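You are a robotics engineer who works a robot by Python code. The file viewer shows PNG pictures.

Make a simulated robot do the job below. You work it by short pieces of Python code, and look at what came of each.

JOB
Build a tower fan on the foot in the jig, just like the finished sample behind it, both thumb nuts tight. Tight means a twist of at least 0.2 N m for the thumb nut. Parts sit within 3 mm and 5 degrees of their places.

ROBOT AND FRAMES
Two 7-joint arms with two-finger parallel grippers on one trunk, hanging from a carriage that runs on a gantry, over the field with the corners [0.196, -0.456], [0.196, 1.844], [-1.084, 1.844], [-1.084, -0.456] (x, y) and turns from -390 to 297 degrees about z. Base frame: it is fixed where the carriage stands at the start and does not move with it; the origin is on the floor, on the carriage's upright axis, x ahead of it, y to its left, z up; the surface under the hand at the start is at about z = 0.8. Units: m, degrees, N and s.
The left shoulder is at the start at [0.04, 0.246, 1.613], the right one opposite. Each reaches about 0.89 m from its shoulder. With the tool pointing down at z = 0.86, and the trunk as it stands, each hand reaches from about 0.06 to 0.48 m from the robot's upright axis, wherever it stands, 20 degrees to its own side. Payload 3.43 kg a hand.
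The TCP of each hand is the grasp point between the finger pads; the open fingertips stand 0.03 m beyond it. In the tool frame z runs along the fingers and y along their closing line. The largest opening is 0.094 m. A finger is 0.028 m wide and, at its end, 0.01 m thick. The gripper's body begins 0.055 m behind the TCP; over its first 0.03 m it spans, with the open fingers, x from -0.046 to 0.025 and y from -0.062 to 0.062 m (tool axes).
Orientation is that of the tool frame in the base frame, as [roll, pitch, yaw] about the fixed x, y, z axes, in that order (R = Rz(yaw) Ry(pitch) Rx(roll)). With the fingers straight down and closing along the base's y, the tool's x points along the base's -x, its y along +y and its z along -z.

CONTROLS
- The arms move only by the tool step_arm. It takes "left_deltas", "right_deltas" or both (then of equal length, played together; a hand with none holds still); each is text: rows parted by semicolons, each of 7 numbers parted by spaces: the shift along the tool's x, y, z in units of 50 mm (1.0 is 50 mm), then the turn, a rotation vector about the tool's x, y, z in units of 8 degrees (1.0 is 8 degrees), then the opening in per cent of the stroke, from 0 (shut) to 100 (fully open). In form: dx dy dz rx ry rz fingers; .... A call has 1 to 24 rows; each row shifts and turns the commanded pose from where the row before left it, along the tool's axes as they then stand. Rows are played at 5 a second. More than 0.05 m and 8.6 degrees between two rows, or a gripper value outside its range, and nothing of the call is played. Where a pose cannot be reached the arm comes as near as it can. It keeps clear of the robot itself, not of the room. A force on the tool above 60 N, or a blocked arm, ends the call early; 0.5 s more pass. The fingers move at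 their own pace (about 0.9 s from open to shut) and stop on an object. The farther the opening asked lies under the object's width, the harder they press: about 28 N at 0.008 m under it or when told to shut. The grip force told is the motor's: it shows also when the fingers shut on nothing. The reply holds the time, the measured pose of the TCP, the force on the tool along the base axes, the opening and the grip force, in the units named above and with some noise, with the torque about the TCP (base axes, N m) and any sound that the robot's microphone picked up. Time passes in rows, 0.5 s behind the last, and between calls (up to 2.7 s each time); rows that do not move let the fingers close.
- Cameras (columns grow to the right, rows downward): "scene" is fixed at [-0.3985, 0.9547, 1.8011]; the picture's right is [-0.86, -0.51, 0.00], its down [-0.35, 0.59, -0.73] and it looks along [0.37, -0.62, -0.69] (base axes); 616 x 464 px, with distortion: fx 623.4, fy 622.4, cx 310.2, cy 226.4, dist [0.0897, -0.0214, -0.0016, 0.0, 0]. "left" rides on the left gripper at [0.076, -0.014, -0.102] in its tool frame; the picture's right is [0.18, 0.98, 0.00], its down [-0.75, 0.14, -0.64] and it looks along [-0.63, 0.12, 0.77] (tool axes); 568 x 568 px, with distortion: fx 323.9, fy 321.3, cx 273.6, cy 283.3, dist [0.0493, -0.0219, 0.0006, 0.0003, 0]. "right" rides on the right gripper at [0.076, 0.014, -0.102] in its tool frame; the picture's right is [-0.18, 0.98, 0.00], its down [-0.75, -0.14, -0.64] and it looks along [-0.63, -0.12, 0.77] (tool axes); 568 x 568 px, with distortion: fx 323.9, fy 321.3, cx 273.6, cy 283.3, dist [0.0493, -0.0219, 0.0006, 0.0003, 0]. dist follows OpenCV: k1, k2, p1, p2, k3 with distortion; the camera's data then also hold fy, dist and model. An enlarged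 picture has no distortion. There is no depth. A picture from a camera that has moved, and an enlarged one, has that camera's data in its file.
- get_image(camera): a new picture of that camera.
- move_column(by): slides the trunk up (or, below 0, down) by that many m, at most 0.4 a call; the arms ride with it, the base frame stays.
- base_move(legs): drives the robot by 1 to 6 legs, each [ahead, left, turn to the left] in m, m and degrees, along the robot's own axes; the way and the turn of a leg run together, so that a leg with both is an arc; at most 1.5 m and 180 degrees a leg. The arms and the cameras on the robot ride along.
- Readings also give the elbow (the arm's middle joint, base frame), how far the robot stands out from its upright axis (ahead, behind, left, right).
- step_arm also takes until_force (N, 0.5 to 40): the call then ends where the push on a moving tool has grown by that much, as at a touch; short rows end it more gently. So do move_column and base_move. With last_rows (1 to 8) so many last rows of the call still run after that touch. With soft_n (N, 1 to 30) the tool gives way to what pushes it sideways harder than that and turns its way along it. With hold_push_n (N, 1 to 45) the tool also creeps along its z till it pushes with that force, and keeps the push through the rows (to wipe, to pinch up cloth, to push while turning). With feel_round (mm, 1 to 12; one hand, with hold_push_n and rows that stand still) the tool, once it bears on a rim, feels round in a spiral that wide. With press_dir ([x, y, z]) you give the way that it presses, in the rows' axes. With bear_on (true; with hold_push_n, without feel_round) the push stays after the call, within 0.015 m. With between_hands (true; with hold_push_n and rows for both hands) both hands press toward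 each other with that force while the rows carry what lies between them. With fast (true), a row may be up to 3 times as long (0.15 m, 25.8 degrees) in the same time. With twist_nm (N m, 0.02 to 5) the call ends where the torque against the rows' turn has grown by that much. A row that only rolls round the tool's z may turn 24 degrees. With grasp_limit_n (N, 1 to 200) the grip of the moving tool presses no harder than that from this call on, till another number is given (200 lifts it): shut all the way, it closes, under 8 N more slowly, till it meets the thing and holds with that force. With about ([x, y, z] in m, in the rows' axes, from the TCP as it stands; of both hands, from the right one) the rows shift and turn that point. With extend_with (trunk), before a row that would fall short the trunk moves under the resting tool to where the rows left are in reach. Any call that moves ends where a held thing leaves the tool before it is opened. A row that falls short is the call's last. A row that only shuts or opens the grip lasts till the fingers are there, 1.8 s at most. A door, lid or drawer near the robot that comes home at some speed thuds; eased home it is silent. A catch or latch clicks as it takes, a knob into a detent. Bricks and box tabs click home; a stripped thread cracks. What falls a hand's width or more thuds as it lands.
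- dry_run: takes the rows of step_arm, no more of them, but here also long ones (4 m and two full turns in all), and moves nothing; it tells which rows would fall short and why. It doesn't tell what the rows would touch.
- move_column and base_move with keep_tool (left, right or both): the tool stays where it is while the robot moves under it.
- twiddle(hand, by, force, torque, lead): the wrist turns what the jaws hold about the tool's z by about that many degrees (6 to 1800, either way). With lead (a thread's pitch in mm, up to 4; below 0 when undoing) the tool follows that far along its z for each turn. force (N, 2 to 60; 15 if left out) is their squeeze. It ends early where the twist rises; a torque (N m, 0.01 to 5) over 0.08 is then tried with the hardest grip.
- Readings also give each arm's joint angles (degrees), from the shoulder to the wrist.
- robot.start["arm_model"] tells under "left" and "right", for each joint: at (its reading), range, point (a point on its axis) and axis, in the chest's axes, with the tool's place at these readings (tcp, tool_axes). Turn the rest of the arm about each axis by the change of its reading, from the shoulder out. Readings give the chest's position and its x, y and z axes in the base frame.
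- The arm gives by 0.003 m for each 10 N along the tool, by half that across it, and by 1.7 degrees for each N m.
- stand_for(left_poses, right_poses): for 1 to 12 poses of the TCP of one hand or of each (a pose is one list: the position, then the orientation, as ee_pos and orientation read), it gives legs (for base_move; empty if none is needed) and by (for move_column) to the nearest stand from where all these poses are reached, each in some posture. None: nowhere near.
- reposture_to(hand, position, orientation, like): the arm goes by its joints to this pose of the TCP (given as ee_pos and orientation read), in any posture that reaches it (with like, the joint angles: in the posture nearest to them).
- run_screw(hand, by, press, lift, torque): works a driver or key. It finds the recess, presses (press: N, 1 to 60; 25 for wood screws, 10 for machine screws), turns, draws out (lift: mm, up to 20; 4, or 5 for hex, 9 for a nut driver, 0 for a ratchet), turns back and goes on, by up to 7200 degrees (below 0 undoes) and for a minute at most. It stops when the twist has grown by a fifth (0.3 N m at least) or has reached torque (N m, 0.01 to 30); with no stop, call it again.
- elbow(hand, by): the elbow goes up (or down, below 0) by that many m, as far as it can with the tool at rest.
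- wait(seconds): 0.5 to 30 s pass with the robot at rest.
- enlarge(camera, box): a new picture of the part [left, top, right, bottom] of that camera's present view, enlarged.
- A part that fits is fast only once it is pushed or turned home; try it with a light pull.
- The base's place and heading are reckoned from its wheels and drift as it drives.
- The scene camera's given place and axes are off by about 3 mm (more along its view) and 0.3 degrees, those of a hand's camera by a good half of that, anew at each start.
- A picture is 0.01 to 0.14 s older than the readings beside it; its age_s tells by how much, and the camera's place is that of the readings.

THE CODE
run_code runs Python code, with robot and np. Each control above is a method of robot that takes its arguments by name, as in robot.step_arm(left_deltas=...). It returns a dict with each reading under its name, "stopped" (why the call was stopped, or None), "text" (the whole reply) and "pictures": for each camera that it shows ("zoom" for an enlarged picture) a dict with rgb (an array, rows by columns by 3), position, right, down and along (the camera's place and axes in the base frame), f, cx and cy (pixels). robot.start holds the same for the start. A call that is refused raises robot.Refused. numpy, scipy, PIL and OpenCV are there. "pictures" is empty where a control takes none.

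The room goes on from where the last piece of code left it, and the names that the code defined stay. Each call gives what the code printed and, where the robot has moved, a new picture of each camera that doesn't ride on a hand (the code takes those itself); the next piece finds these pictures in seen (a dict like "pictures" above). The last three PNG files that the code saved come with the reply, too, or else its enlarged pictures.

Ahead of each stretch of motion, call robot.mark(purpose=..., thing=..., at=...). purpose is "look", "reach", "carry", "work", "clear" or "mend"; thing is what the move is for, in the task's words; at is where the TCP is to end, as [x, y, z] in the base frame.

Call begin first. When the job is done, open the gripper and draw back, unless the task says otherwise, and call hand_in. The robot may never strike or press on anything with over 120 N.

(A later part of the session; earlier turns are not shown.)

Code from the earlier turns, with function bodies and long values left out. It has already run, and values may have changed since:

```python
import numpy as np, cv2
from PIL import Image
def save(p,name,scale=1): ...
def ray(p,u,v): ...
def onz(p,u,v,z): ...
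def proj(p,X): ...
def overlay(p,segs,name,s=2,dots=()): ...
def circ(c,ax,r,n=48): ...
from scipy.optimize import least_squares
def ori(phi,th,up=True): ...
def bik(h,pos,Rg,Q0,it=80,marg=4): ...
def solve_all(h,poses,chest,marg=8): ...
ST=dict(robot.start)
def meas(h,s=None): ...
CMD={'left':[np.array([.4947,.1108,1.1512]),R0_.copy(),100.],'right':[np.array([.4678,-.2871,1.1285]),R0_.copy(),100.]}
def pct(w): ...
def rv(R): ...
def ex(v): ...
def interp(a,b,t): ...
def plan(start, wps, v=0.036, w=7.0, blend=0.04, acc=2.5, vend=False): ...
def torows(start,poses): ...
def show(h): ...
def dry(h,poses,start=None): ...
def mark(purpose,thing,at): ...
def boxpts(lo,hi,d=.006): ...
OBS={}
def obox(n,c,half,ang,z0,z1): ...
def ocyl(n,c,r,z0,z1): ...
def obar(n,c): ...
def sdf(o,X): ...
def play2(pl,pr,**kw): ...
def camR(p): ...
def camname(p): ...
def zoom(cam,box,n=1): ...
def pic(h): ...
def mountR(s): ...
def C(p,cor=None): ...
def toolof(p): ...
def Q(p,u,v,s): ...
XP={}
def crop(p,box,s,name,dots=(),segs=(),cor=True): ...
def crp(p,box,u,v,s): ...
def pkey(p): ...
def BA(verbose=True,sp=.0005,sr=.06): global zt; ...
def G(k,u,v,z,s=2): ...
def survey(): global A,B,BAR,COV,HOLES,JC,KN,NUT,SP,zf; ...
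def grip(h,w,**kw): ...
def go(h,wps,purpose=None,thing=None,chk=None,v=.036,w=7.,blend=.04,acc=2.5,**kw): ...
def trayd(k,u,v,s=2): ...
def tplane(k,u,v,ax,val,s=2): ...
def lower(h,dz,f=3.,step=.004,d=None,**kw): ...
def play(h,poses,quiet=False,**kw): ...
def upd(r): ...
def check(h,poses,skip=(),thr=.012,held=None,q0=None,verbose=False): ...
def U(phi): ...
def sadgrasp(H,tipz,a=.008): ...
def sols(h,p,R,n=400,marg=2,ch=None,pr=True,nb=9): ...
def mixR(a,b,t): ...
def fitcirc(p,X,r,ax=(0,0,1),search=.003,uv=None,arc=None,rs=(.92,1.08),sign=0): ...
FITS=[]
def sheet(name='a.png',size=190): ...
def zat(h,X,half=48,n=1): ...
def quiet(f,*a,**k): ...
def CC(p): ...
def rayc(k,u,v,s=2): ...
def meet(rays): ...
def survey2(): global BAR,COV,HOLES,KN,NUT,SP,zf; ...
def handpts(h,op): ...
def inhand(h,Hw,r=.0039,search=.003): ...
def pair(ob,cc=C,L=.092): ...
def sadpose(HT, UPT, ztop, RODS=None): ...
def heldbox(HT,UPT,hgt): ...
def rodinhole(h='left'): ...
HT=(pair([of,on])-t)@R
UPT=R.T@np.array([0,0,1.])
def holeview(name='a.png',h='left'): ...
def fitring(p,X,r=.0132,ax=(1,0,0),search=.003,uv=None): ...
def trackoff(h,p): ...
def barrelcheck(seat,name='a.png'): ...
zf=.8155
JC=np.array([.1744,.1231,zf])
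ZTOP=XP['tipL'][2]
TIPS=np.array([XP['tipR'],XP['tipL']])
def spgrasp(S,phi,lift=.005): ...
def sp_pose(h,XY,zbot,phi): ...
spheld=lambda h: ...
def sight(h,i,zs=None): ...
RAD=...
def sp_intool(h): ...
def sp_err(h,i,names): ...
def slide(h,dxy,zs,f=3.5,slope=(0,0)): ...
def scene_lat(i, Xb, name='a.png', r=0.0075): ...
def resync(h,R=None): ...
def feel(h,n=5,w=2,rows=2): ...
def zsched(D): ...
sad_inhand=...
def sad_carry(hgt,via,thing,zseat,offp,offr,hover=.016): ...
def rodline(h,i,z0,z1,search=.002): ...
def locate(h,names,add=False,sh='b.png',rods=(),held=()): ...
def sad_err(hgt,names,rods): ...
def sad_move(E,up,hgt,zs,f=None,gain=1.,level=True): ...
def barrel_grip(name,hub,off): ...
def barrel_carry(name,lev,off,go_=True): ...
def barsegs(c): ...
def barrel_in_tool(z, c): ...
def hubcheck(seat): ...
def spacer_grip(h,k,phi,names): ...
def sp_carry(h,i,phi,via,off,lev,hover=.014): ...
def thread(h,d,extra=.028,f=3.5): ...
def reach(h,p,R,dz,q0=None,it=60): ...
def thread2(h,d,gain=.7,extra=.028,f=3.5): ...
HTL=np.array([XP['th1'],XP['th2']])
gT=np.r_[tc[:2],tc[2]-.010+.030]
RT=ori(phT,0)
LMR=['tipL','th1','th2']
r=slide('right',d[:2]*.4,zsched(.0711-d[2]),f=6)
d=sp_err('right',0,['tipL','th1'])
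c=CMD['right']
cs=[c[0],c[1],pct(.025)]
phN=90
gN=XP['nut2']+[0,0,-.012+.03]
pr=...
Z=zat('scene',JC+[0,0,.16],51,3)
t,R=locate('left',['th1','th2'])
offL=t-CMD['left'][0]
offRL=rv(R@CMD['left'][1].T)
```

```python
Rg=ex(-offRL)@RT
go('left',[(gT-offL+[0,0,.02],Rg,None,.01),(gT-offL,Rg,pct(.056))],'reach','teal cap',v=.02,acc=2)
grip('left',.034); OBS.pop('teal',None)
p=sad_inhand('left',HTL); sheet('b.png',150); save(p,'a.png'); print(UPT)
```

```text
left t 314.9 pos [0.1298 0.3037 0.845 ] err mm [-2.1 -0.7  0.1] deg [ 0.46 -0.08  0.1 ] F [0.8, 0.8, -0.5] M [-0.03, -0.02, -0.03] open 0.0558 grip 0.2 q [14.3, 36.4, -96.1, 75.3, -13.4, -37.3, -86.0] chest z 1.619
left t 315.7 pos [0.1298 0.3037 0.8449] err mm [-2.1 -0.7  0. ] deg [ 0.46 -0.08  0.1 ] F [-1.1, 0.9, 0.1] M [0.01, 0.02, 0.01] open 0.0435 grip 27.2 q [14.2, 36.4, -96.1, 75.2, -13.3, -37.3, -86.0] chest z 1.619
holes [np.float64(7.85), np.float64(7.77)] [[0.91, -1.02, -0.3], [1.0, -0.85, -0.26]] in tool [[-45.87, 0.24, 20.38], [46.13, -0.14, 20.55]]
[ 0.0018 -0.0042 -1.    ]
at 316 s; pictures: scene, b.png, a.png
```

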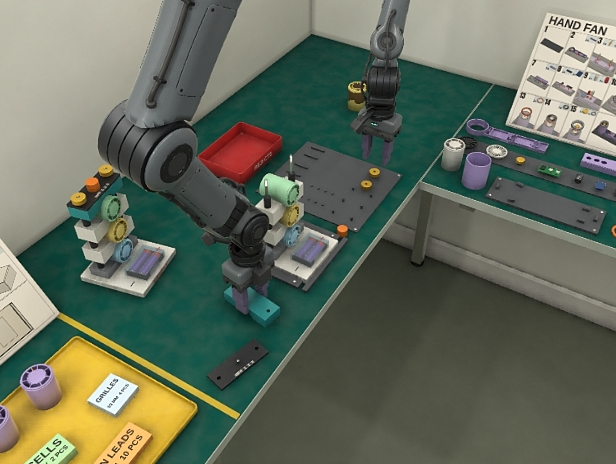

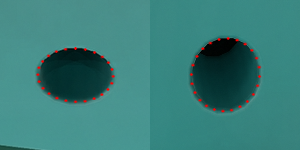

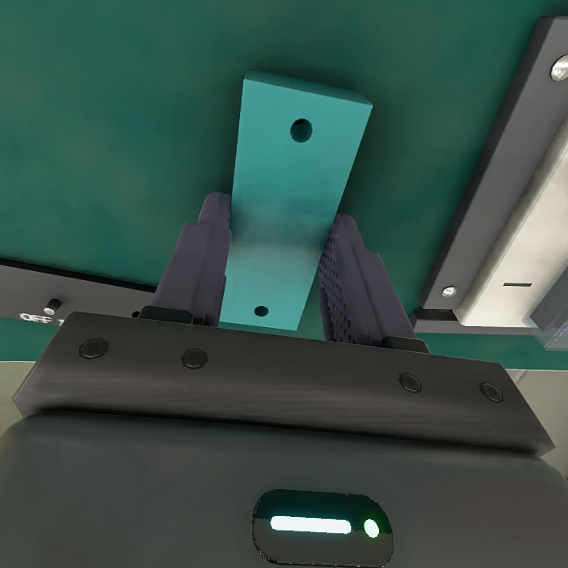

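```python
print({k:(XP[k].round(4).tolist(),RAD.get(k)) for k in XP if k in RAD})
t0,R0=toolof(p)
im=Image.fromarray(p['rgb']).resize((852,852)); from PIL import ImageDraw
dr=ImageDraw.Draw(im)
for (H_,col) in((HT,(255,0,0)),(HT[::-1],(255,255,0))):
    tp,tR=sadpose(H_,UPT,ZTOP+.024+.016)
    for k in RAD:
        if k in XP and (k.startswith('scr') or k in('knob','nut1','nut2','ph1','tipL','tipR','jplus','plus')):
            X=t0+R0@(tR.T@(XP[k]-tp)); u,v=proj(C(p),X)[0]*1.5; dr.ellipse([u-4,v-4,u+4,v+4],outline=col); dr.text((u+6,v-6),k,fill=col)
im.save('a.png')
```

```text
{'S2': ([0.3482, 0.0656, 0.826], 0.0036), 'S1': ([0.4313, 0.0744, 0.8261], 0.0036), 'wBh1': ([0.2553, 0.0861, 0.8339], 0.0039), 'th1': ([0.0845, 0.3109, 0.8242], 0.0039), 'th2': ([0.1753, 0.2968, 0.8242], 0.0039), 'wAh1': ([0.1566, 0.3872, 0.8341], 0.0039), 'ph1': ([0.0608, 0.3871, 0.8063], 0.0039), 'wBh2': ([0.2553, 0.1783, 0.8341], 0.0039), 'nut1': ([0.1039, -0.1542, 0.819], 0.0033), 'S5': ([0.096, -0.0446, 0.8296], 0.0036), 'scr3': ([0.0567, -0.0098, 0.8044], 0.0035), 'tipR': ([0.174, 0.0773, 1.0266], 0.0019), 'tipL': ([0.1741, 0.1694, 1.0266], 0.0019), 'S3': ([0.2744, 0.0094, 0.8259], 0.0036), 'S6': ([0.0139, -0.0536, 0.8258], 0.0036), 'nut2': ([0.1092, -0.2096, 0.8188], 0.0033), 'S4': ([0.1939, -0.0037, 0.8296], 0.0036), 'knob': ([0.077, 0.0177, 0.818], 0.0119)}
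at 316 s; pictures: a.png
```

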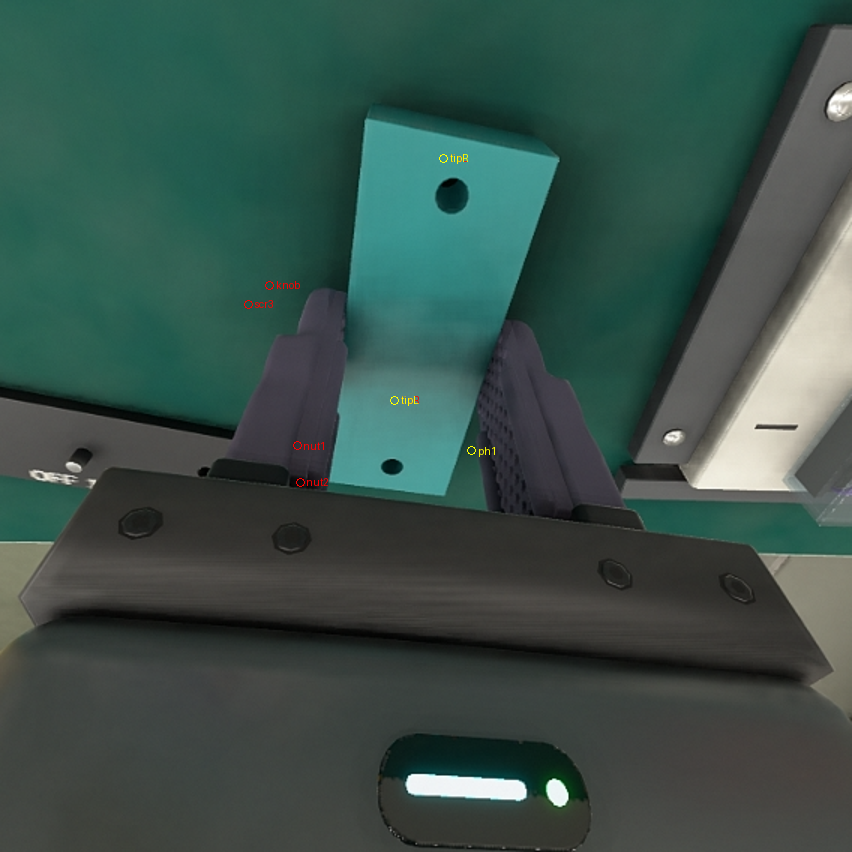

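```python
def cap_carry(hgt,thing,zseat,offp,offr,via=np.array([-.015,.135,.012]),hover=.016,go_=True,lift=.07):
    tp,tR=sadpose(HT,UPT,ZTOP+hgt+hover); tp=tp-offp; tR=ex(-np.radians(offr))@tR; c=CMD['left']
    mid=interp((c[0],c[1],c[2]),(tp,tR,c[2]),.85)[1]
    pl=plan(c,[(c[0]+[0,0,lift],None,None,.04),(tp+via,mid,None,.05),(tp+[0,.002,.035],tR,None,.012),(tp+[0,0,.02],tR,None)],w=7.5)
    pl=pl[:-1]+[(tp+[0,0,z],tR,c[2]) for z in(.018,.011,.005,.0015,0)]
    check('left',pl,held=heldbox(HT,UPT,hgt),thr=.025); txt=dry('left',pl); print(txt)
    if 'every row' in txt and go_: mark('carry',thing,sadpose(HT,UPT,zseat+hgt)[0]); play('left',pl)
cap_carry(.024,'teal cap',zf+.166,np.array([-.001,0,.001]),np.array([.1,.1,.2]),go_=False)
```

```text
check left 23 rows; ik err 0.0 margin 1 j 5 dq 28 q end [  50.   16. -108.  111.  -77.  -47.   96.] ; near: held-table 7@0, held-rodL 16@22, held-rodR 16@22, tip-table 22@0
every row is in reach
at 316 s; pictures: scene
```

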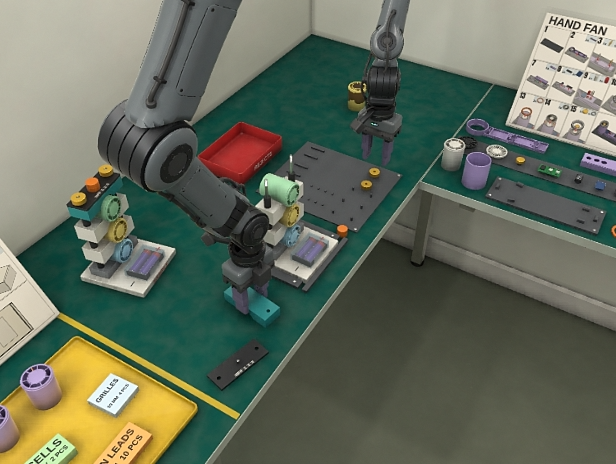

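```python
cap_carry(.024,'teal cap',zf+.166,np.array([-.001,0,.001]),np.array([.1,.1,.2]))
p=pic('left'); overlay(C(p),[circ(XP['knob'],[0,0,1],.0119)],'a.png',1.2); t,R=toolof(p); Hw=HT@R.T+t
Z=zat('scene',Hw.mean(0),51,3); overlay(C(Z),[circ(X,[0,0,1],.0039) for X in Hw],'c.png',1.5)
```

```text
check left 23 rows; ik err 0.0 margin 1 j 5 dq 28 q end [  50.   16. -108.  111.  -77.  -47.   96.] ; near: held-table 7@0, held-rodL 16@22, held-rodR 16@22, tip-table 22@0
every row is in reach
left t 321.0 pos [0.1728 0.1227 1.0853] err mm [-2.3 -0.5 -0.8] deg [ 0.2  -0.04  0.26] F [-0.2, -0.6, -0.2] M [-0.02, -0.04, 0.02] open 0.0435 grip 27.2 q [57.3, 11.5, -117.5, 112.1, -70.6, -42.2, 101.1] chest z 1.6194
at 321 s; pictures: scene, a.png, c.png
```

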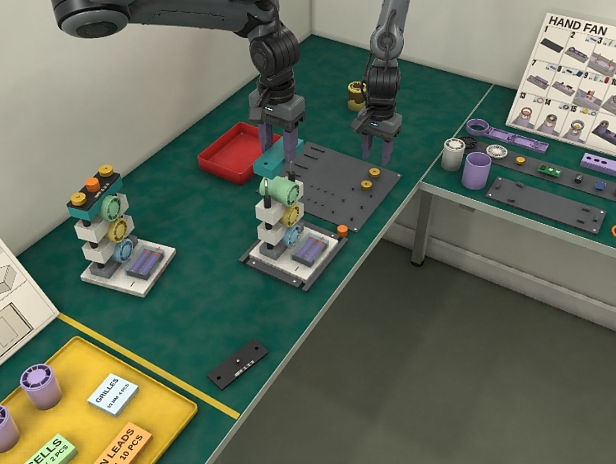

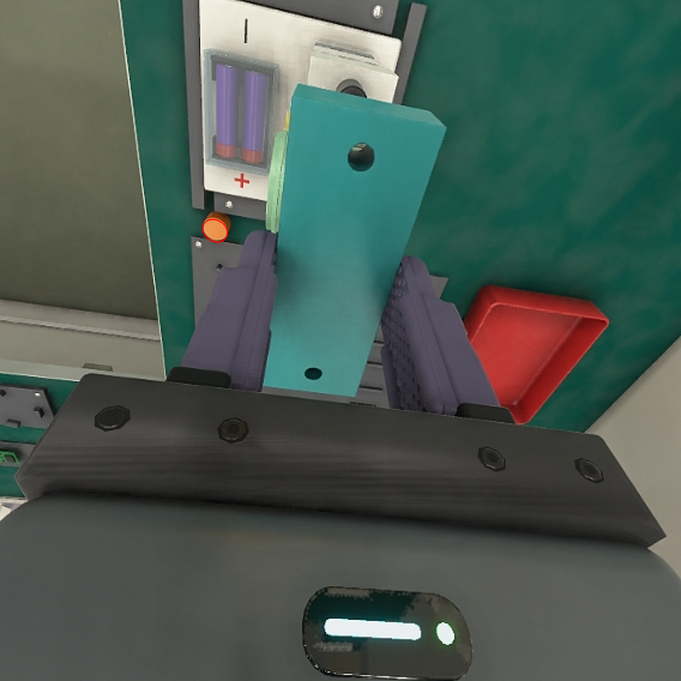

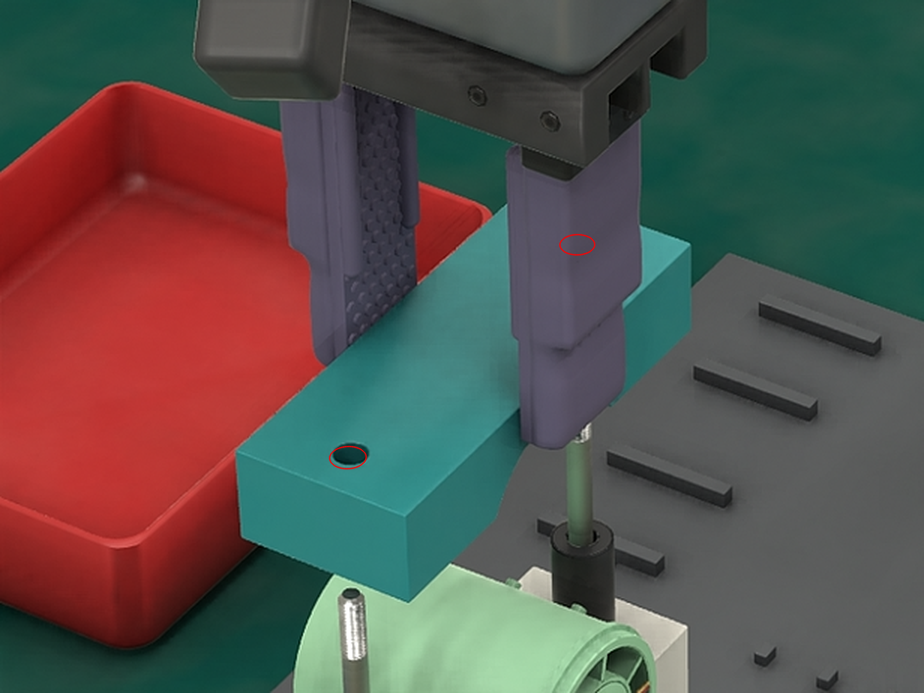

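```python
def redcen(Z,X,r=.008):
    q=C(Z); c=proj(q,X)[0]; rp=np.linalg.norm(proj(q,circ(X,[0,0,1],r))-c,axis=1).max(); im=Z['rgb'].astype(float); red=im[...,0]-im[...,1]
    vv,uu=np.mgrid[:red.shape[0],:red.shape[1]]; m=((uu-c[0])**2+(vv-c[1])**2<rp**2); bg=np.median(red[m]); w=np.clip((red-bg)/(red[m].max()-bg),0,1)*m; w=np.clip((w-.25)/.5,0,1)
    cc=np.array([(w*uu).sum(),(w*vv).sum()])/w.sum(); FITS.append((Z,cc,cc[None],rp*.6)); return (Z,*cc)
o=redcen(zat('scene',XP['jplus'],51,3),XP['jplus']); Xs=onz(C(o[0]),o[1],o[2],zf); print(Xs,XP['jplus'])
o=redcen(zat('left',XP['jplus'],48,2),XP['jplus']); print(onz(C(o[0]),o[1],o[2],zf)); FITS.clear()
def locate(h,names,add=False,sh='b.png',rods=(),held=()):
    p=pic(h); q=C(p); obs=[]
    for k in names:
        u,v=proj(q,XP[k])[0]
        if 8<u<560 and 8<v<560: obs.append((k,redcen(zat(h,XP[k],n=2),XP[k]) if 'plus' in k else fitcirc(zat(h,XP[k],n=2),XP[k],RAD[k],search=.002)[0]))
    Rc=camR(q); cr=lambda o:Rc.T@ray(C(o[0]),o[1],o[2])[1]; D=np.array([cr(o) for k,o in obs]); X=np.array([XP[k] for k,o in obs])
    rl=[rodline(h,*r) for r in rods]; rl=[(cr(o),Xm) for o,Xm,n in rl]; t,R=toolof(p); hl=[]
    for Xt,r_ in held:
        Xw=R@Xt+t; Z=zat('scene',Xw,51,3); o,_=fitcirc(Z,Xw,r_,search=.003); hl.append((Xw,*ray(C(Z),o[1],o[2])))
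    def f(x):
        E=ex(x[3:]); o=q['position']+x[:3]; V=(X-o)@(E@Rc); r=list((np.cross(V,D)/(.00005+.0005*np.linalg.norm(V,axis=1))[:,None]).ravel())
        for d,Xm in rl: n=np.cross(E@Rc@d,[0,0,1.]); r.append((Xm-o)@n/np.linalg.norm(n)/.00015)
        for Xw,so,sd in hl: r+=list(np.cross(o+E@(Xw-q['position'])-so,sd)/.0002)
        return np.r_[r,x[:3]/.0009,x[3:]/np.radians(.09)]
    s=least_squares(f,np.zeros(6),x_scale=.001,loss='cauchy',f_scale=2.5); x=s.x; n=3*len(obs)
    print('located',(x[:3]*1000).round(2),np.degrees(x[3:]).round(2),{k:round(float(r),1) for (k,o),r in zip(obs,np.linalg.norm(s.fun[:n].reshape(-1,3),axis=1))},s.fun[n:-6].round(1))
    if sh: sheet(sh,150)
    else: FITS.clear()
    E=ex(x[3:]); return q['position']+x[:3]+E@(t-q['position']),E@R
def cap_err(hgt,names,held=True):
    t,R=locate('left',names,held=[(HT[1],.0039)] if held else []); Hw=HT@R.T+t; up=R@UPT; E=TIPS-(Hw-up*hgt)
    print('hole bottoms to tips',(E*1000).round(2).tolist(),'tilt',np.degrees(up[:2]).round(2),'track',((t-CMD['left'][0])*1000).round(2),np.degrees(rv(R@CMD['left'][1].T)).round(2)); return E,up
XP['jplus2']=(Xs+np.r_[XP['jplus'][:2],zf])/2
E,up=cap_err(.024,['knob','jplus2'])
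t,R=toolof(pic('left')); Z=zat('left',R@HT[1]+t,48,2); overlay(C(Z),[circ(TIPS[1],[0,0,1],.0019),circ(R@(HT[1]-UPT*.024)+t,[0,0,1],.0039)],'a.png',1.2)
```

```text
[0.1007 0.0673 0.8155] [0.101  0.0691 0.8159]
[0.1016 0.0702 0.8155]
located [-0.18 -0.74  0.42] [-0.06  0.05 -0.02] {'knob': 1.4, 'jplus2': 2.6} [ 0.  -0.2  0.2]
hole bottoms to tips [[1.08, 0.56, -13.89], [1.31, 0.64, -14.2]] tilt [-0.18 -0.18] track [-2.33 -0.74 -0.95] [ 0.28 -0.08  0.34]
at 321 s; pictures: b.png, a.png
```

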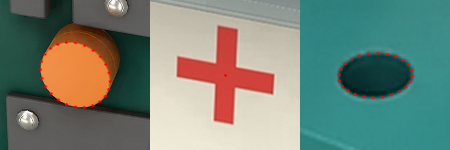

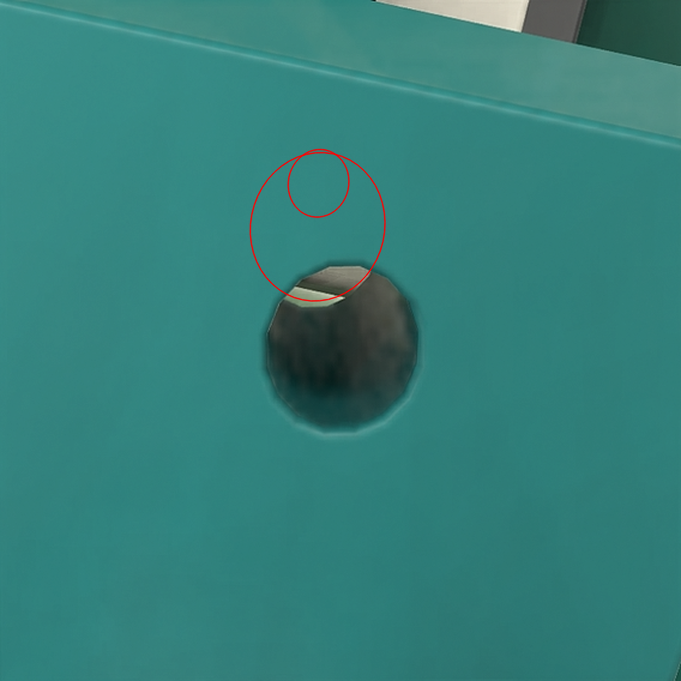

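```python
E,up=cap_err(.024,['knob','jplus'])
sad_move(E,up,.024,[.003,.007,.010,.011],gain=.85)
E,up=cap_err(.024,['knob','jplus'])
```

```text
located [-0.28 -0.65  0.54] [-0.04  0.03 -0.02] {'knob': 0.5, 'jplus': 0.6} [-0.1 -0.1  0.1]
hole bottoms to tips [[1.12, 0.4, -13.95], [1.36, 0.48, -14.3]] tilt [-0.2  -0.21] track [-2.39 -0.6  -0.86] [ 0.31 -0.1   0.35]
left t 322.1 pos [0.1743 0.1225 1.0748] err mm [-2.  -1.2 -0.3] deg [ 0.37 -0.31  0.39] F [-0.6, 0.6, -0.7] M [0.0, 0.03, 0.02] open 0.0435 grip 27.3 q [56.9, 11.5, -118.7, 110.2, -67.9, -42.3, 98.6] chest z 1.6199
went [  1.2   0.5 -11. ]
located [-0.51 -0.3  -0.66] [-0. -0. -0.] {'knob': 0.4, 'jplus': 0.5} [ 0.1  0.2 -0.1]
hole bottoms to tips [[-0.19, -0.0, -2.81], [-0.06, 0.08, -3.21]] tilt [-0.22 -0.23] track [-2.23 -0.73 -0.98] [ 0.51 -0.29  0.41]
at 322 s; pictures: scene, b.png
```

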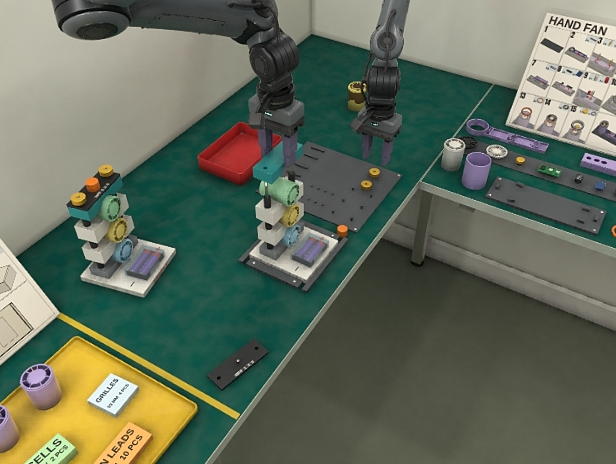

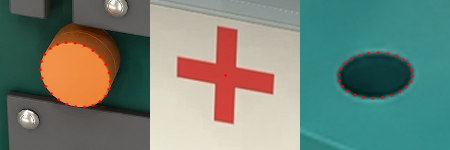

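```python
r=sad_move(E,up,.024,[.0015,.004,.007,.011,.0145,.0175,.0205,.0245,.029],f=2.5,gain=0,level=False); print(r['stopped'])
E,up=cap_err(.024,['knob','jplus'],held=False)
t,R=toolof(pic('left')); Z=zat('left',R@HT[1]+t,48,2); overlay(C(Z),[circ(TIPS[1],[0,0,1],.0019)],'a.png',1.)
```

```text
>> stopped in row 9 (left hand): the force on the tool changed by as much as was asked; the commanded pose now lies on the row's line, as far along as the tool got
left t 324.3 pos [0.174  0.1231 1.0553] err mm [-2.3 -0.6 -0. ] deg [ 0.37 -0.21  0.39] F [-0.3, 0.0, 0.0] M [0.05, 0.0, -0.02] open 0.0435 grip 26.9 q [55.2, 11.7, -119.8, 107.0, -64.1, -43.0, 94.3] chest z 1.6198
went [  0.    0.  -19.7]
stopped in row 9 (left hand): the force on the tool changed by as much as was asked; the commanded pose now lies on the row's line, as far along as the tool got
located [-0.07  0.84 -0.57] [ 0.07 -0.   -0.02] {'knob': 0.7, 'jplus': 0.4} []
hole bottoms to tips [[0.69, -0.55, 16.95], [0.89, -0.47, 16.68]] tilt [-0.19 -0.16] track [-3.11 -0.12 -1.06] [ 0.43 -0.25  0.45]
at 324 s; pictures: scene, b.png, a.png
```

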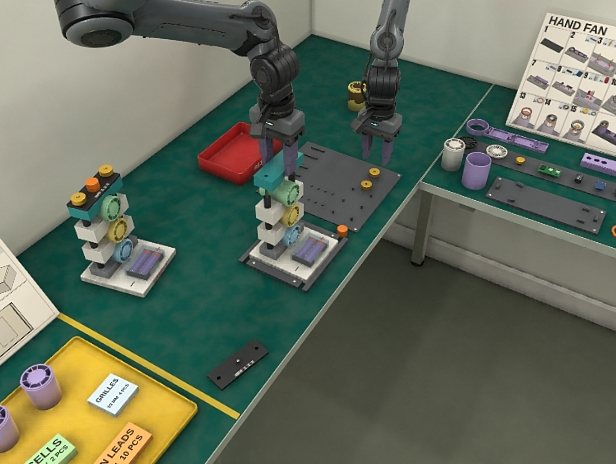

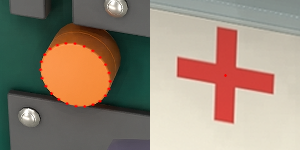

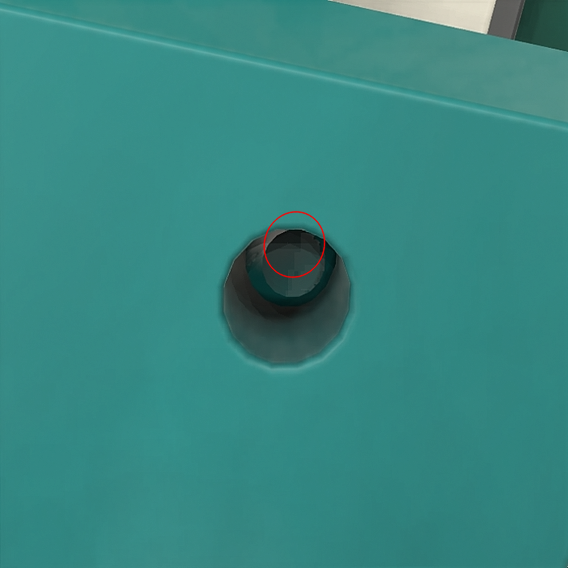

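```python
Z=zat('left',R@HT[1]+t,24,3); t,R=toolof(Z); Xh=R@HT[1]+t
oh,rh=fitcirc(Z,Xh,.0039,search=.001); q=C(Z); Xh=onz(q,oh[1],oh[2],Xh[2])
ot,rt=fitcirc(Z,Xh-[0,0,.0075],.0029,search=.0012,arc=lambda E:E[:,1]>-.3*E[:,1].max()); 
for dz_ in(.007,.008,.009): print(dz_,(onz(q,ot[1],ot[2],Xh[2]-dz_)-Xh)*1000)
print(rh,rt); sheet('b.png',300); save(Z,'a.png')
Zs=zat('scene',Xh,51,4); o,_=fitcirc(Zs,Xh,.0039,search=.003); FITS.clear(); qs=C(Zs)
for dz_ in(.007,.008,.009): print('scene',dz_,(TIPS[1]-onz(qs,o[1],o[2],ZTOP+dz_))*1000)
```

```text
0.007 [ 0.2848  0.8027 -7.    ]
0.008 [ 0.4093  0.5751 -8.    ]
0.009 [ 0.5339  0.3475 -9.    ]
0.0039012278138765475 0.0027916163183151596
scene 0.007 [-0.0556  1.2865 -7.    ]
scene 0.008 [ 0.6892  0.2645 -8.    ]
scene 0.009 [ 1.4341 -0.7576 -9.    ]
at 324 s; pictures: b.png, a.png
```

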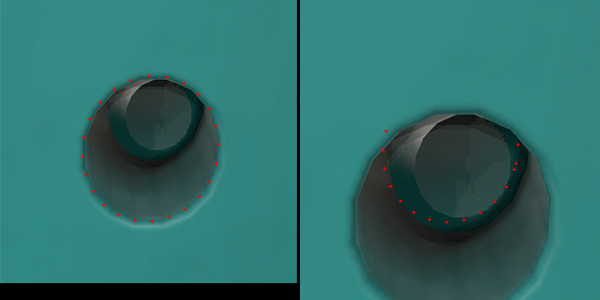

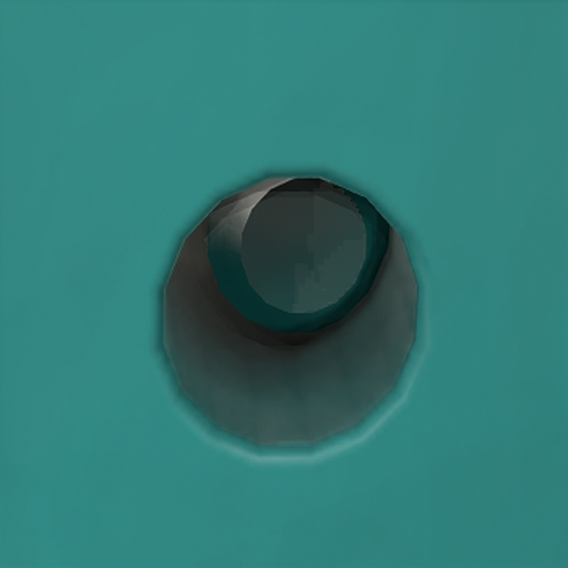

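```python
Xh2=onz(q,291,311,Xh[2])
for dz_ in(.007,.008,.009): print(dz_,(onz(q,305,246,Xh[2]-dz_)-Xh2)*1000)
print(ST['left_ft_force'],ST['left_moment'])
r=robot.wait(seconds=.5) if False else None
```

```text
0.007 [ 0.8926  0.2195 -7.    ]
0.008 [ 1.0225 -0.0119 -8.    ]
0.009 [ 1.1523 -0.2433 -9.    ]
[-0.3, 0.0, 0.0] [0.05, 0.0, -0.02]
at 324 s; pictures: none, as the robot has not moved
```

```python
r=slide('left',[.0012,-.0001],[-.0008,.0015,.004,.008,.012],f=3); print(r['stopped'])
t,R=toolof(pic('left')); Z=zat('left',R@HT[1]+t,24,2); save(Z,'a.png')
```

```text
left t 325.8 pos [0.1754 0.1224 1.0442] err mm [-2.1 -1.2  0.9] deg [ 0.37 -0.31  0.39] F [-0.5, -0.5, -0.1] M [0.0, 0.01, -0.01] open 0.0435 grip 27.2 q [54.3, 11.7, -120.4, 104.8, -61.7, -43.1, 91.6] chest z 1.6199
went [  1.2  -0.1 -12. ]
None
at 326 s; pictures: scene, a.png
```

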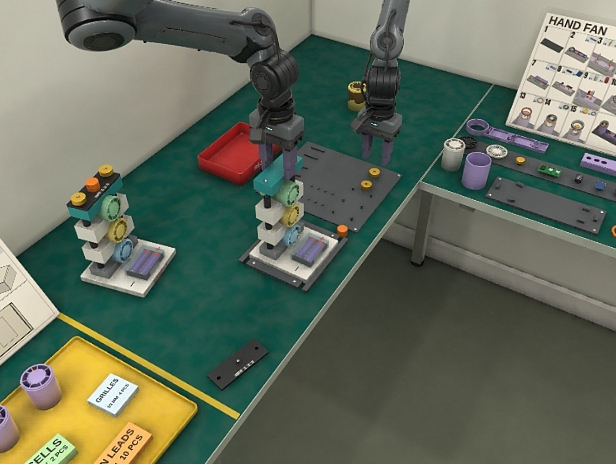

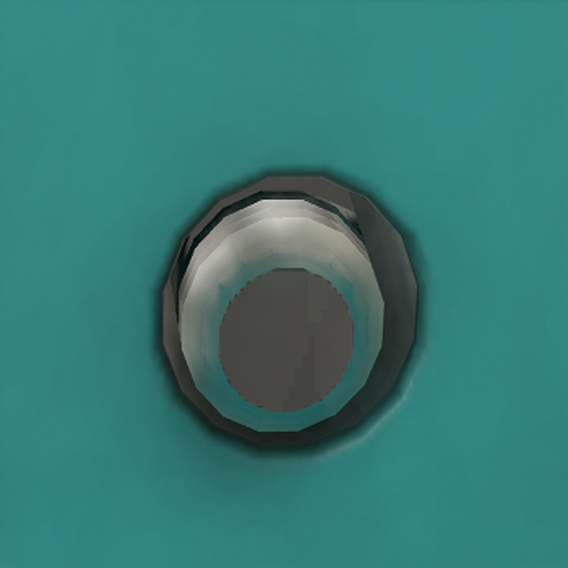

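```python
r=slide('left',[0,0],[.005,.011,.015,.018,.020,.022],f=5); print(r['stopped'])
Z=zat('scene',JC+[0,0,.175],51,3)
overlay(C(Z),[circ(np.r_[TIPS[1][:2],zf+.19],[0,0,1],.0039),np.array([JC+[-.022,y,z] for y,z in((-.058,.166),(-.058,.19),(.058,.19),(.058,.166),(-.058,.166))])],'a.png',1.5)
# plate from the scene camera
HP=[]
for X in (XP['ph1'],np.array([.0816,.477,.8063])):
    Zp=zat('scene',X,51,4); o,r_=fitcirc(Zp,X,.0039,search=.003); HP.append(onz(C(Zp),o[1],o[2],.8063)); print(HP[-1],r_)
HP=np.array(HP); print(np.linalg.norm(HP[1]-HP[0])); sheet('b.png',150)
save(zat('scene',HP.mean(0),51,3),'c.png',1.3)
```

```text
>> stopped in row 5 (left hand): the force on the tool changed by as much as was asked; the commanded pose now lies on the row's line, as far along as the tool got
left t 327.4 pos [0.1739 0.1234 1.0262] err mm [-3.6 -0.2 -0. ] deg [ 0.27 -0.21  0.39] F [0.4, 0.3, -0.4] M [-0.05, 0.0, -0.04] open 0.0435 grip 27.1 q [53.0, 11.6, -121.3, 101.9, -58.3, -43.0, 88.0] chest z 1.6198
went [  0.    0.  -17.1]
stopped in row 5 (left hand): the force on the tool changed by as much as was asked; the commanded pose now lies on the row's line, as far along as the tool got
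[0.0607 0.3872 0.8063] 0.003864177910541986
[0.0823 0.4765 0.8063] 0.003906278991982405
0.09190586766800474
at 328 s; pictures: scene, a.png, b.png, c.png
```

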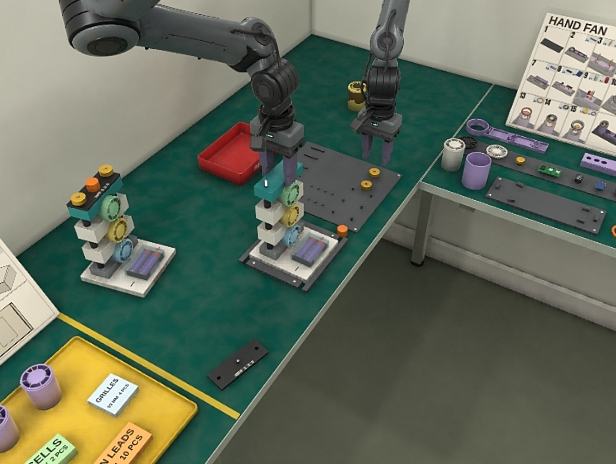

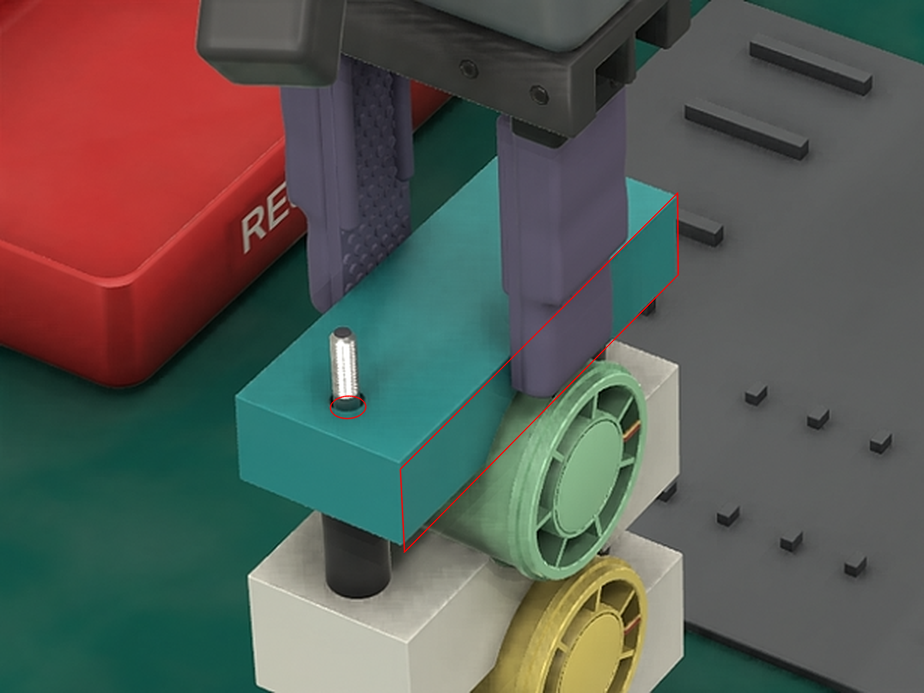

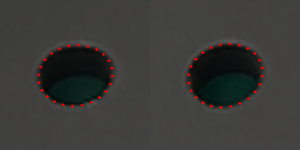

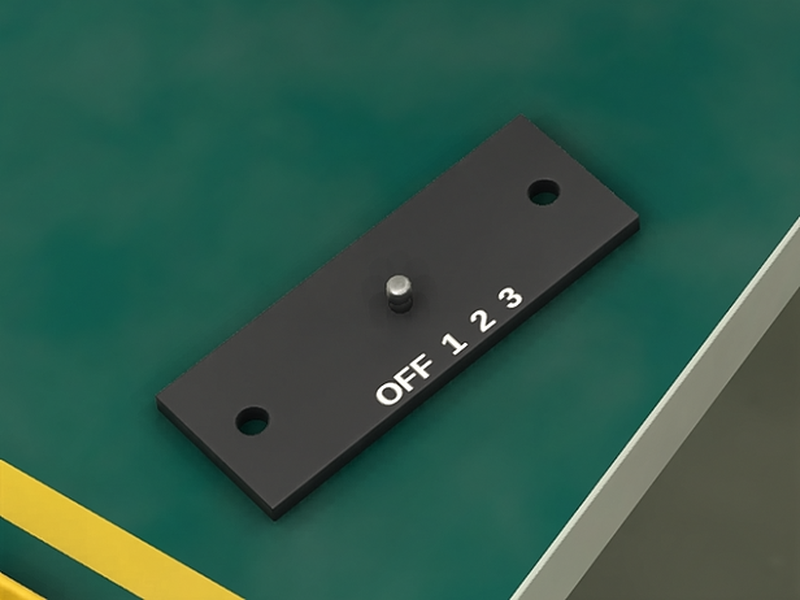

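```python
OBS['T3']=('b',JC+[0,0,.178],np.array([.022,.058,.012]),np.eye(3))
XP['ph2']=HP[1].copy(); RAD['ph2']=.0039; HP[0]=XP['ph1']
pc_=HP.mean(0); phP=np.degrees(np.arctan2(*(HP[1]-HP[0])[1::-1])); gP=np.r_[pc_[:2],.8004+.0012+.03]; RP=ori(phP,0); print(gP,phP)
c=CMD['left']; cs=[c[0],c[1],pct(.056)]
pl=plan(cs,[(c[0]+[0,0,.05],None,None,.025),([.13,.27,1.06],ori(85,0),pct(.06),.07),(gP+[0,-.01,.10],RP,None,.04),(gP+[0,0,.04],RP,None)])
check('left',pl+plan(pl[-1],[(gP,None,None)]),thr=.02); txt=dry('left',pl+plan(pl[-1],[(gP,None,None)])); print(txt)
if 'every row' in txt:
    mark('clear','teal cap',c[0]+[0,0,.05]); grip('left',.056,quiet=True)
    mark('reach','switch plate',gP); play('left',pl)
    t,R=locate('left',['ph1','ph2']); offL=t-CMD['left'][0]; offRL=rv(R@CMD['left'][1].T); print(offL*1000,np.degrees(offRL)); save(pic('left'),'a.png')
    Z=zat('scene',JC+[0,0,.175],51,3)
    overlay(C(Z),[circ(np.r_[TIPS[1][:2],zf+.19],[0,0,1],.0039),np.array([JC+[-.022,y,z] for y,z in((-.058,.166),(-.058,.19),(.058,.19),(.058,.166),(-.058,.166))])],'c.png',1.5)
```

```text
[0.0715 0.4318 0.8316] 76.50046031804368
check left 20 rows; ik err 0.0 margin 1 j 3 dq 11 q end [  31.   36. -142.   70.    5.  -24.   24.] ; near: tip-table 1@19, tip-T3 3@0, tip-plate 8@19, tip-B2 8@0, tip-rodL 19@3
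every row is in reach
left t 332.2 pos [0.0692 0.4332 0.8717] err mm [-2.3  1.4  0.1] deg [ 0.17 -0.14  0.2 ] F [0.2, 0.1, -0.1] M [0.01, 0.02, -0.01] open 0.0594 grip 0.1 q [23.3, 49.9, -120.7, 82.1, 1.2, -28.6, 5.3] chest z 1.6217
located [-0.13 -0.91 -0.51] [-0.01  0.    0.01] {'ph1': 0.3, 'ph2': 0.3} []
[-2.3985  1.396   0.687 ] [ 0.2944 -0.208   0.2767]
at 332 s; pictures: scene, b.png, a.png, c.png
```

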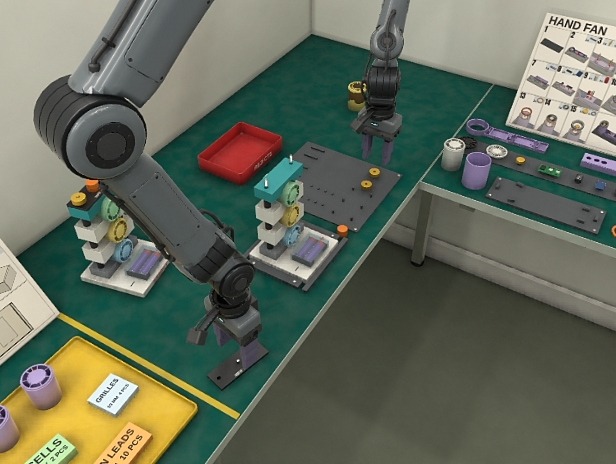

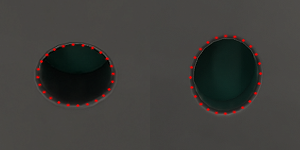

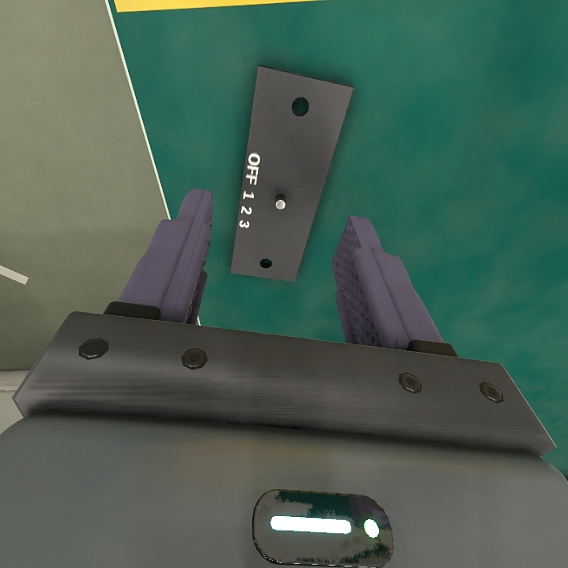

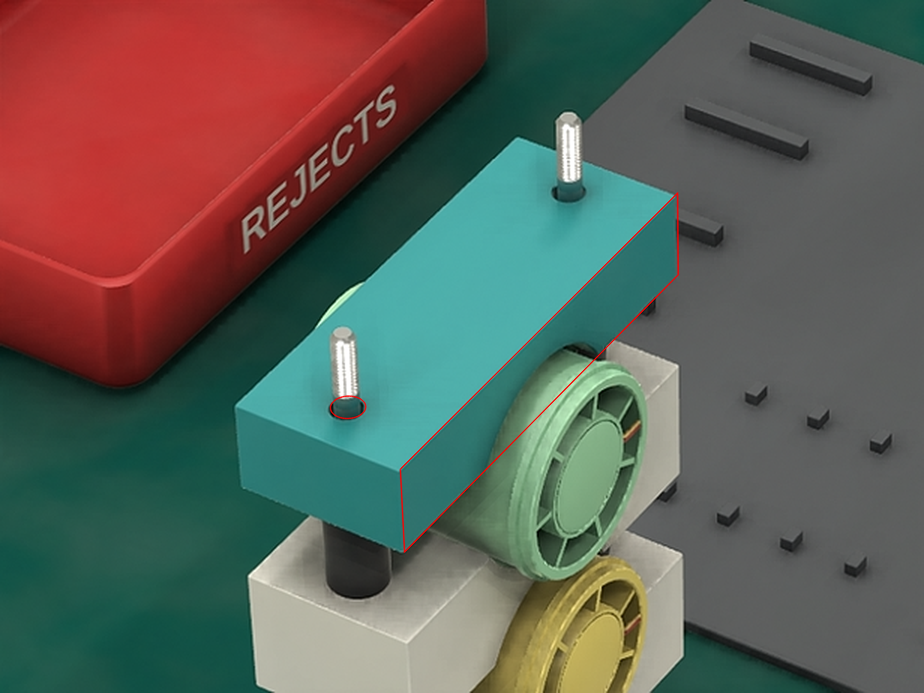

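```python
Rg=ex(-offRL)@RP
go('left',[(gP-offL+[0,0,.018],Rg,None,.01),(gP-offL+[0,0,.004],Rg,pct(.056))],'reach','switch plate',v=.02,acc=1.5,quiet=True)
t,R=locate('left',['ph1','ph2'],sh=None); print('tips over table',(t[2]-.03-.8004)*1000,(t-gP)*1000)
c=CMD['left']; r=play('left',[(c[0]+(gP-t)*[.5,.5,1],c[1],c[2])],until_force=3); print(r['stopped'])
grip('left',.034); OBS.pop('plate',None); OBS.pop('post',None)
p=sad_inhand('left',HP); sheet('b.png',150); save(p,'a.png'); print(UPT)
```

```text
located [ 0.46 -0.76 -0.15] [-0.01 -0.01 -0.01] {'ph1': 0.1, 'ph2': 0.2} []
tips over table 5.820455568265048 [ 0.1743 -1.4143  4.6205]
left t 334.1 pos [0.0725 0.4308 0.8316] err mm [-1.3 -0.3  1.3] deg [ 0.34 -0.01  0.18] F [-0.3, 0.3, 0.4] M [0.01, 0.04, -0.01] open 0.0566 grip 0.1 q [19.9, 43.2, -119.0, 70.1, 0.6, -23.4, 6.8] chest z 1.6216
None
left t 334.9 pos [0.0725 0.4308 0.8317] err mm [-1.3 -0.3  1.4] deg [ 0.34 -0.01  0.18] F [0.3, 0.2, -0.4] M [0.04, -0.01, -0.01] open 0.0431 grip 24.1 q [19.9, 43.2, -119.0, 70.1, 0.6, -23.4, 6.8] chest z 1.6216
holes [np.float64(7.84), np.float64(8.22)] [[1.71, 0.41, -0.39], [1.66, 0.5, -0.44]] in tool [[-45.16, 0.03, 25.22], [46.83, -0.01, 25.52]]
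[ 0.0032 -0.0018 -1.    ]
at 335 s; pictures: scene, b.png, a.png
```

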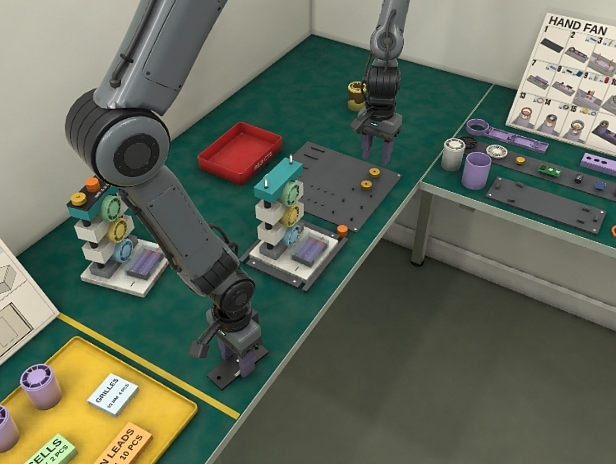

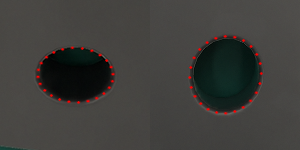

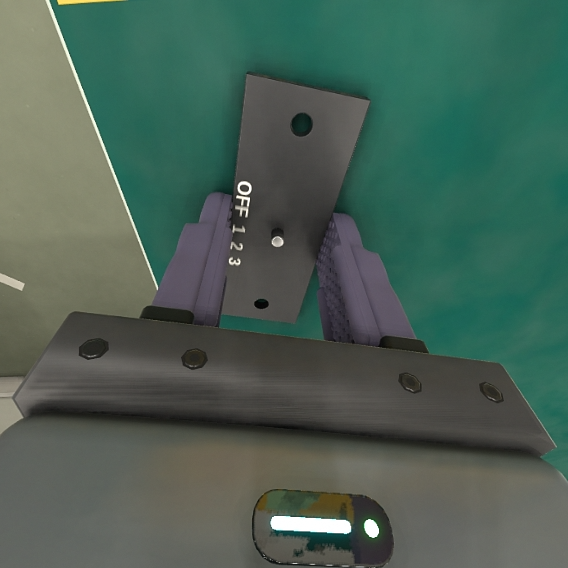

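```python
t,R=toolof(p); Xc=R@HT.mean(0)+t
Z=zat('left',Xc+[0,0,.008],24,3); save(Z,'c.png'); q=C(Z)
overlay(q,[circ(Xc+[0,0,z],[0,0,1],.003) for z in(0,.005,.010,.015)],'c.png',1.3)
cap_carry(.006,'switch plate',zf+.19,np.array([-.0023,-.0006,-.0009]),np.array([.35,-.15,.38]),via=np.array([-.02,.135,.012]),hover=.014)
E,up=cap_err(.006,['knob','jplus']); save(pic('left'),'a.png')
```

```text
check left 20 rows; ik err 0.0 margin 1 j 5 dq 15 q end [  44.   18. -104.  108.  -76.  -50.   89.] ; near: held-table 5@0, tip-table 7@0, held-rodL 15@19, held-rodR 16@19
every row is in reach
left t 339.3 pos [0.1731 0.1229 1.0739] err mm [-3.3 -0.1  1. ] deg [-0.03 -0.05  0.13] F [0.5, -0.1, -0.5] M [0.03, -0.01, -0.02] open 0.0431 grip 25.0 q [53.9, 13.4, -115.4, 109.9, -69.6, -44.2, 96.1] chest z 1.6199
located [ 0.04 -0.14  0.39] [-0.01  0.02 -0.02] {'knob': 0.6, 'jplus': 0.7} [-0.  -0.2  0.1]
hole bottoms to tips [[1.04, 0.18, -15.18], [0.85, 0.27, -14.76]] tilt [0.09 0.27] track [-3.2  -0.68  0.08] [ 0.08 -0.06  0.26]
at 339 s; pictures: scene, c.png, b.png, a.png
```

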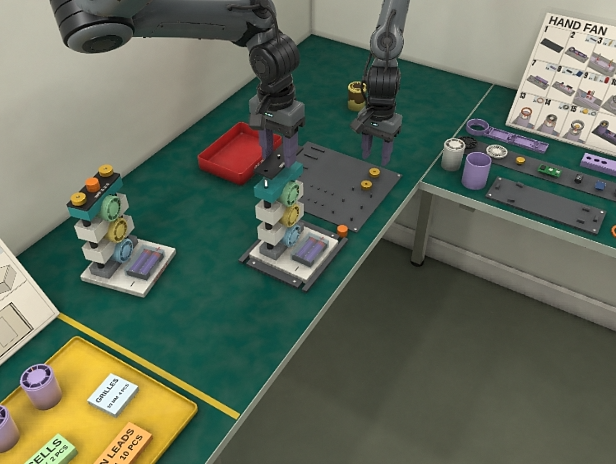

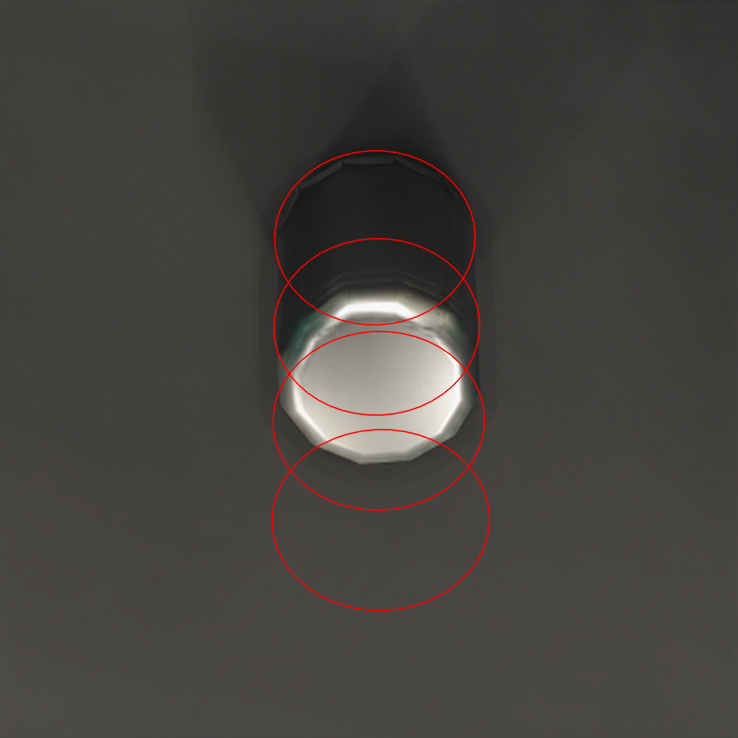

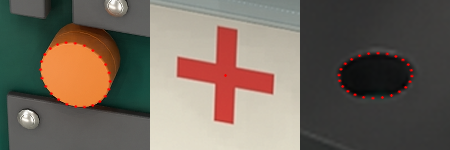

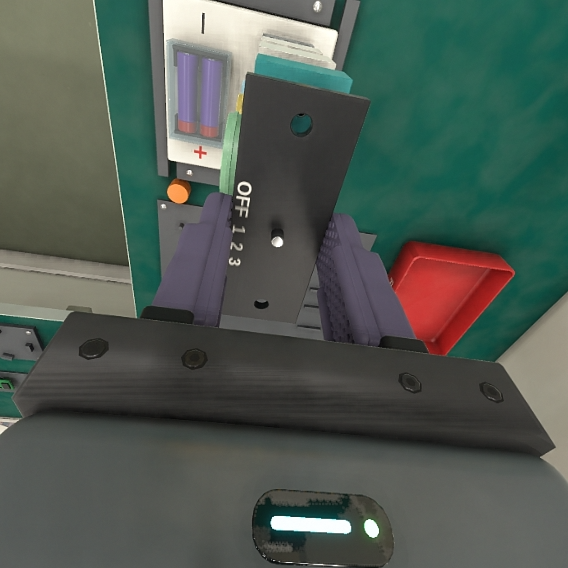

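```python
sad_move(E,up,.006,[.003,.0075,.011,.012],gain=.9)
E,up=cap_err(.006,['knob','jplus'])
t,R=toolof(pic('left')); Z=zat('left',R@HT[1]+t,24,2); overlay(C(Z),[circ(TIPS[1],[0,0,1],.0019)],'a.png',1.)
```

```text
left t 340.6 pos [0.1745 0.1213 1.0621] err mm [-2.7 -1.8  1.2] deg [-0.28  0.03  0.02] F [0.3, 0.4, 0.2] M [0.01, 0.01, -0.04] open 0.0431 grip 24.1 q [53.1, 13.5, -115.9, 107.9, -67.2, -44.5, 93.2] chest z 1.6199
went [  0.8   0.1 -12. ]
located [ 0.71  0.06 -0.75] [ 0.01 -0.05  0.01] {'knob': 0.7, 'jplus': 0.8} [0.1 0.1 0. ]
hole bottoms to tips [[0.19, 0.28, -3.63], [0.01, 0.36, -3.14]] tilt [0.06 0.32] track [-3.18 -0.81  0.51] [-0.21 -0.01  0.16]
at 341 s; pictures: scene, b.png, a.png
```

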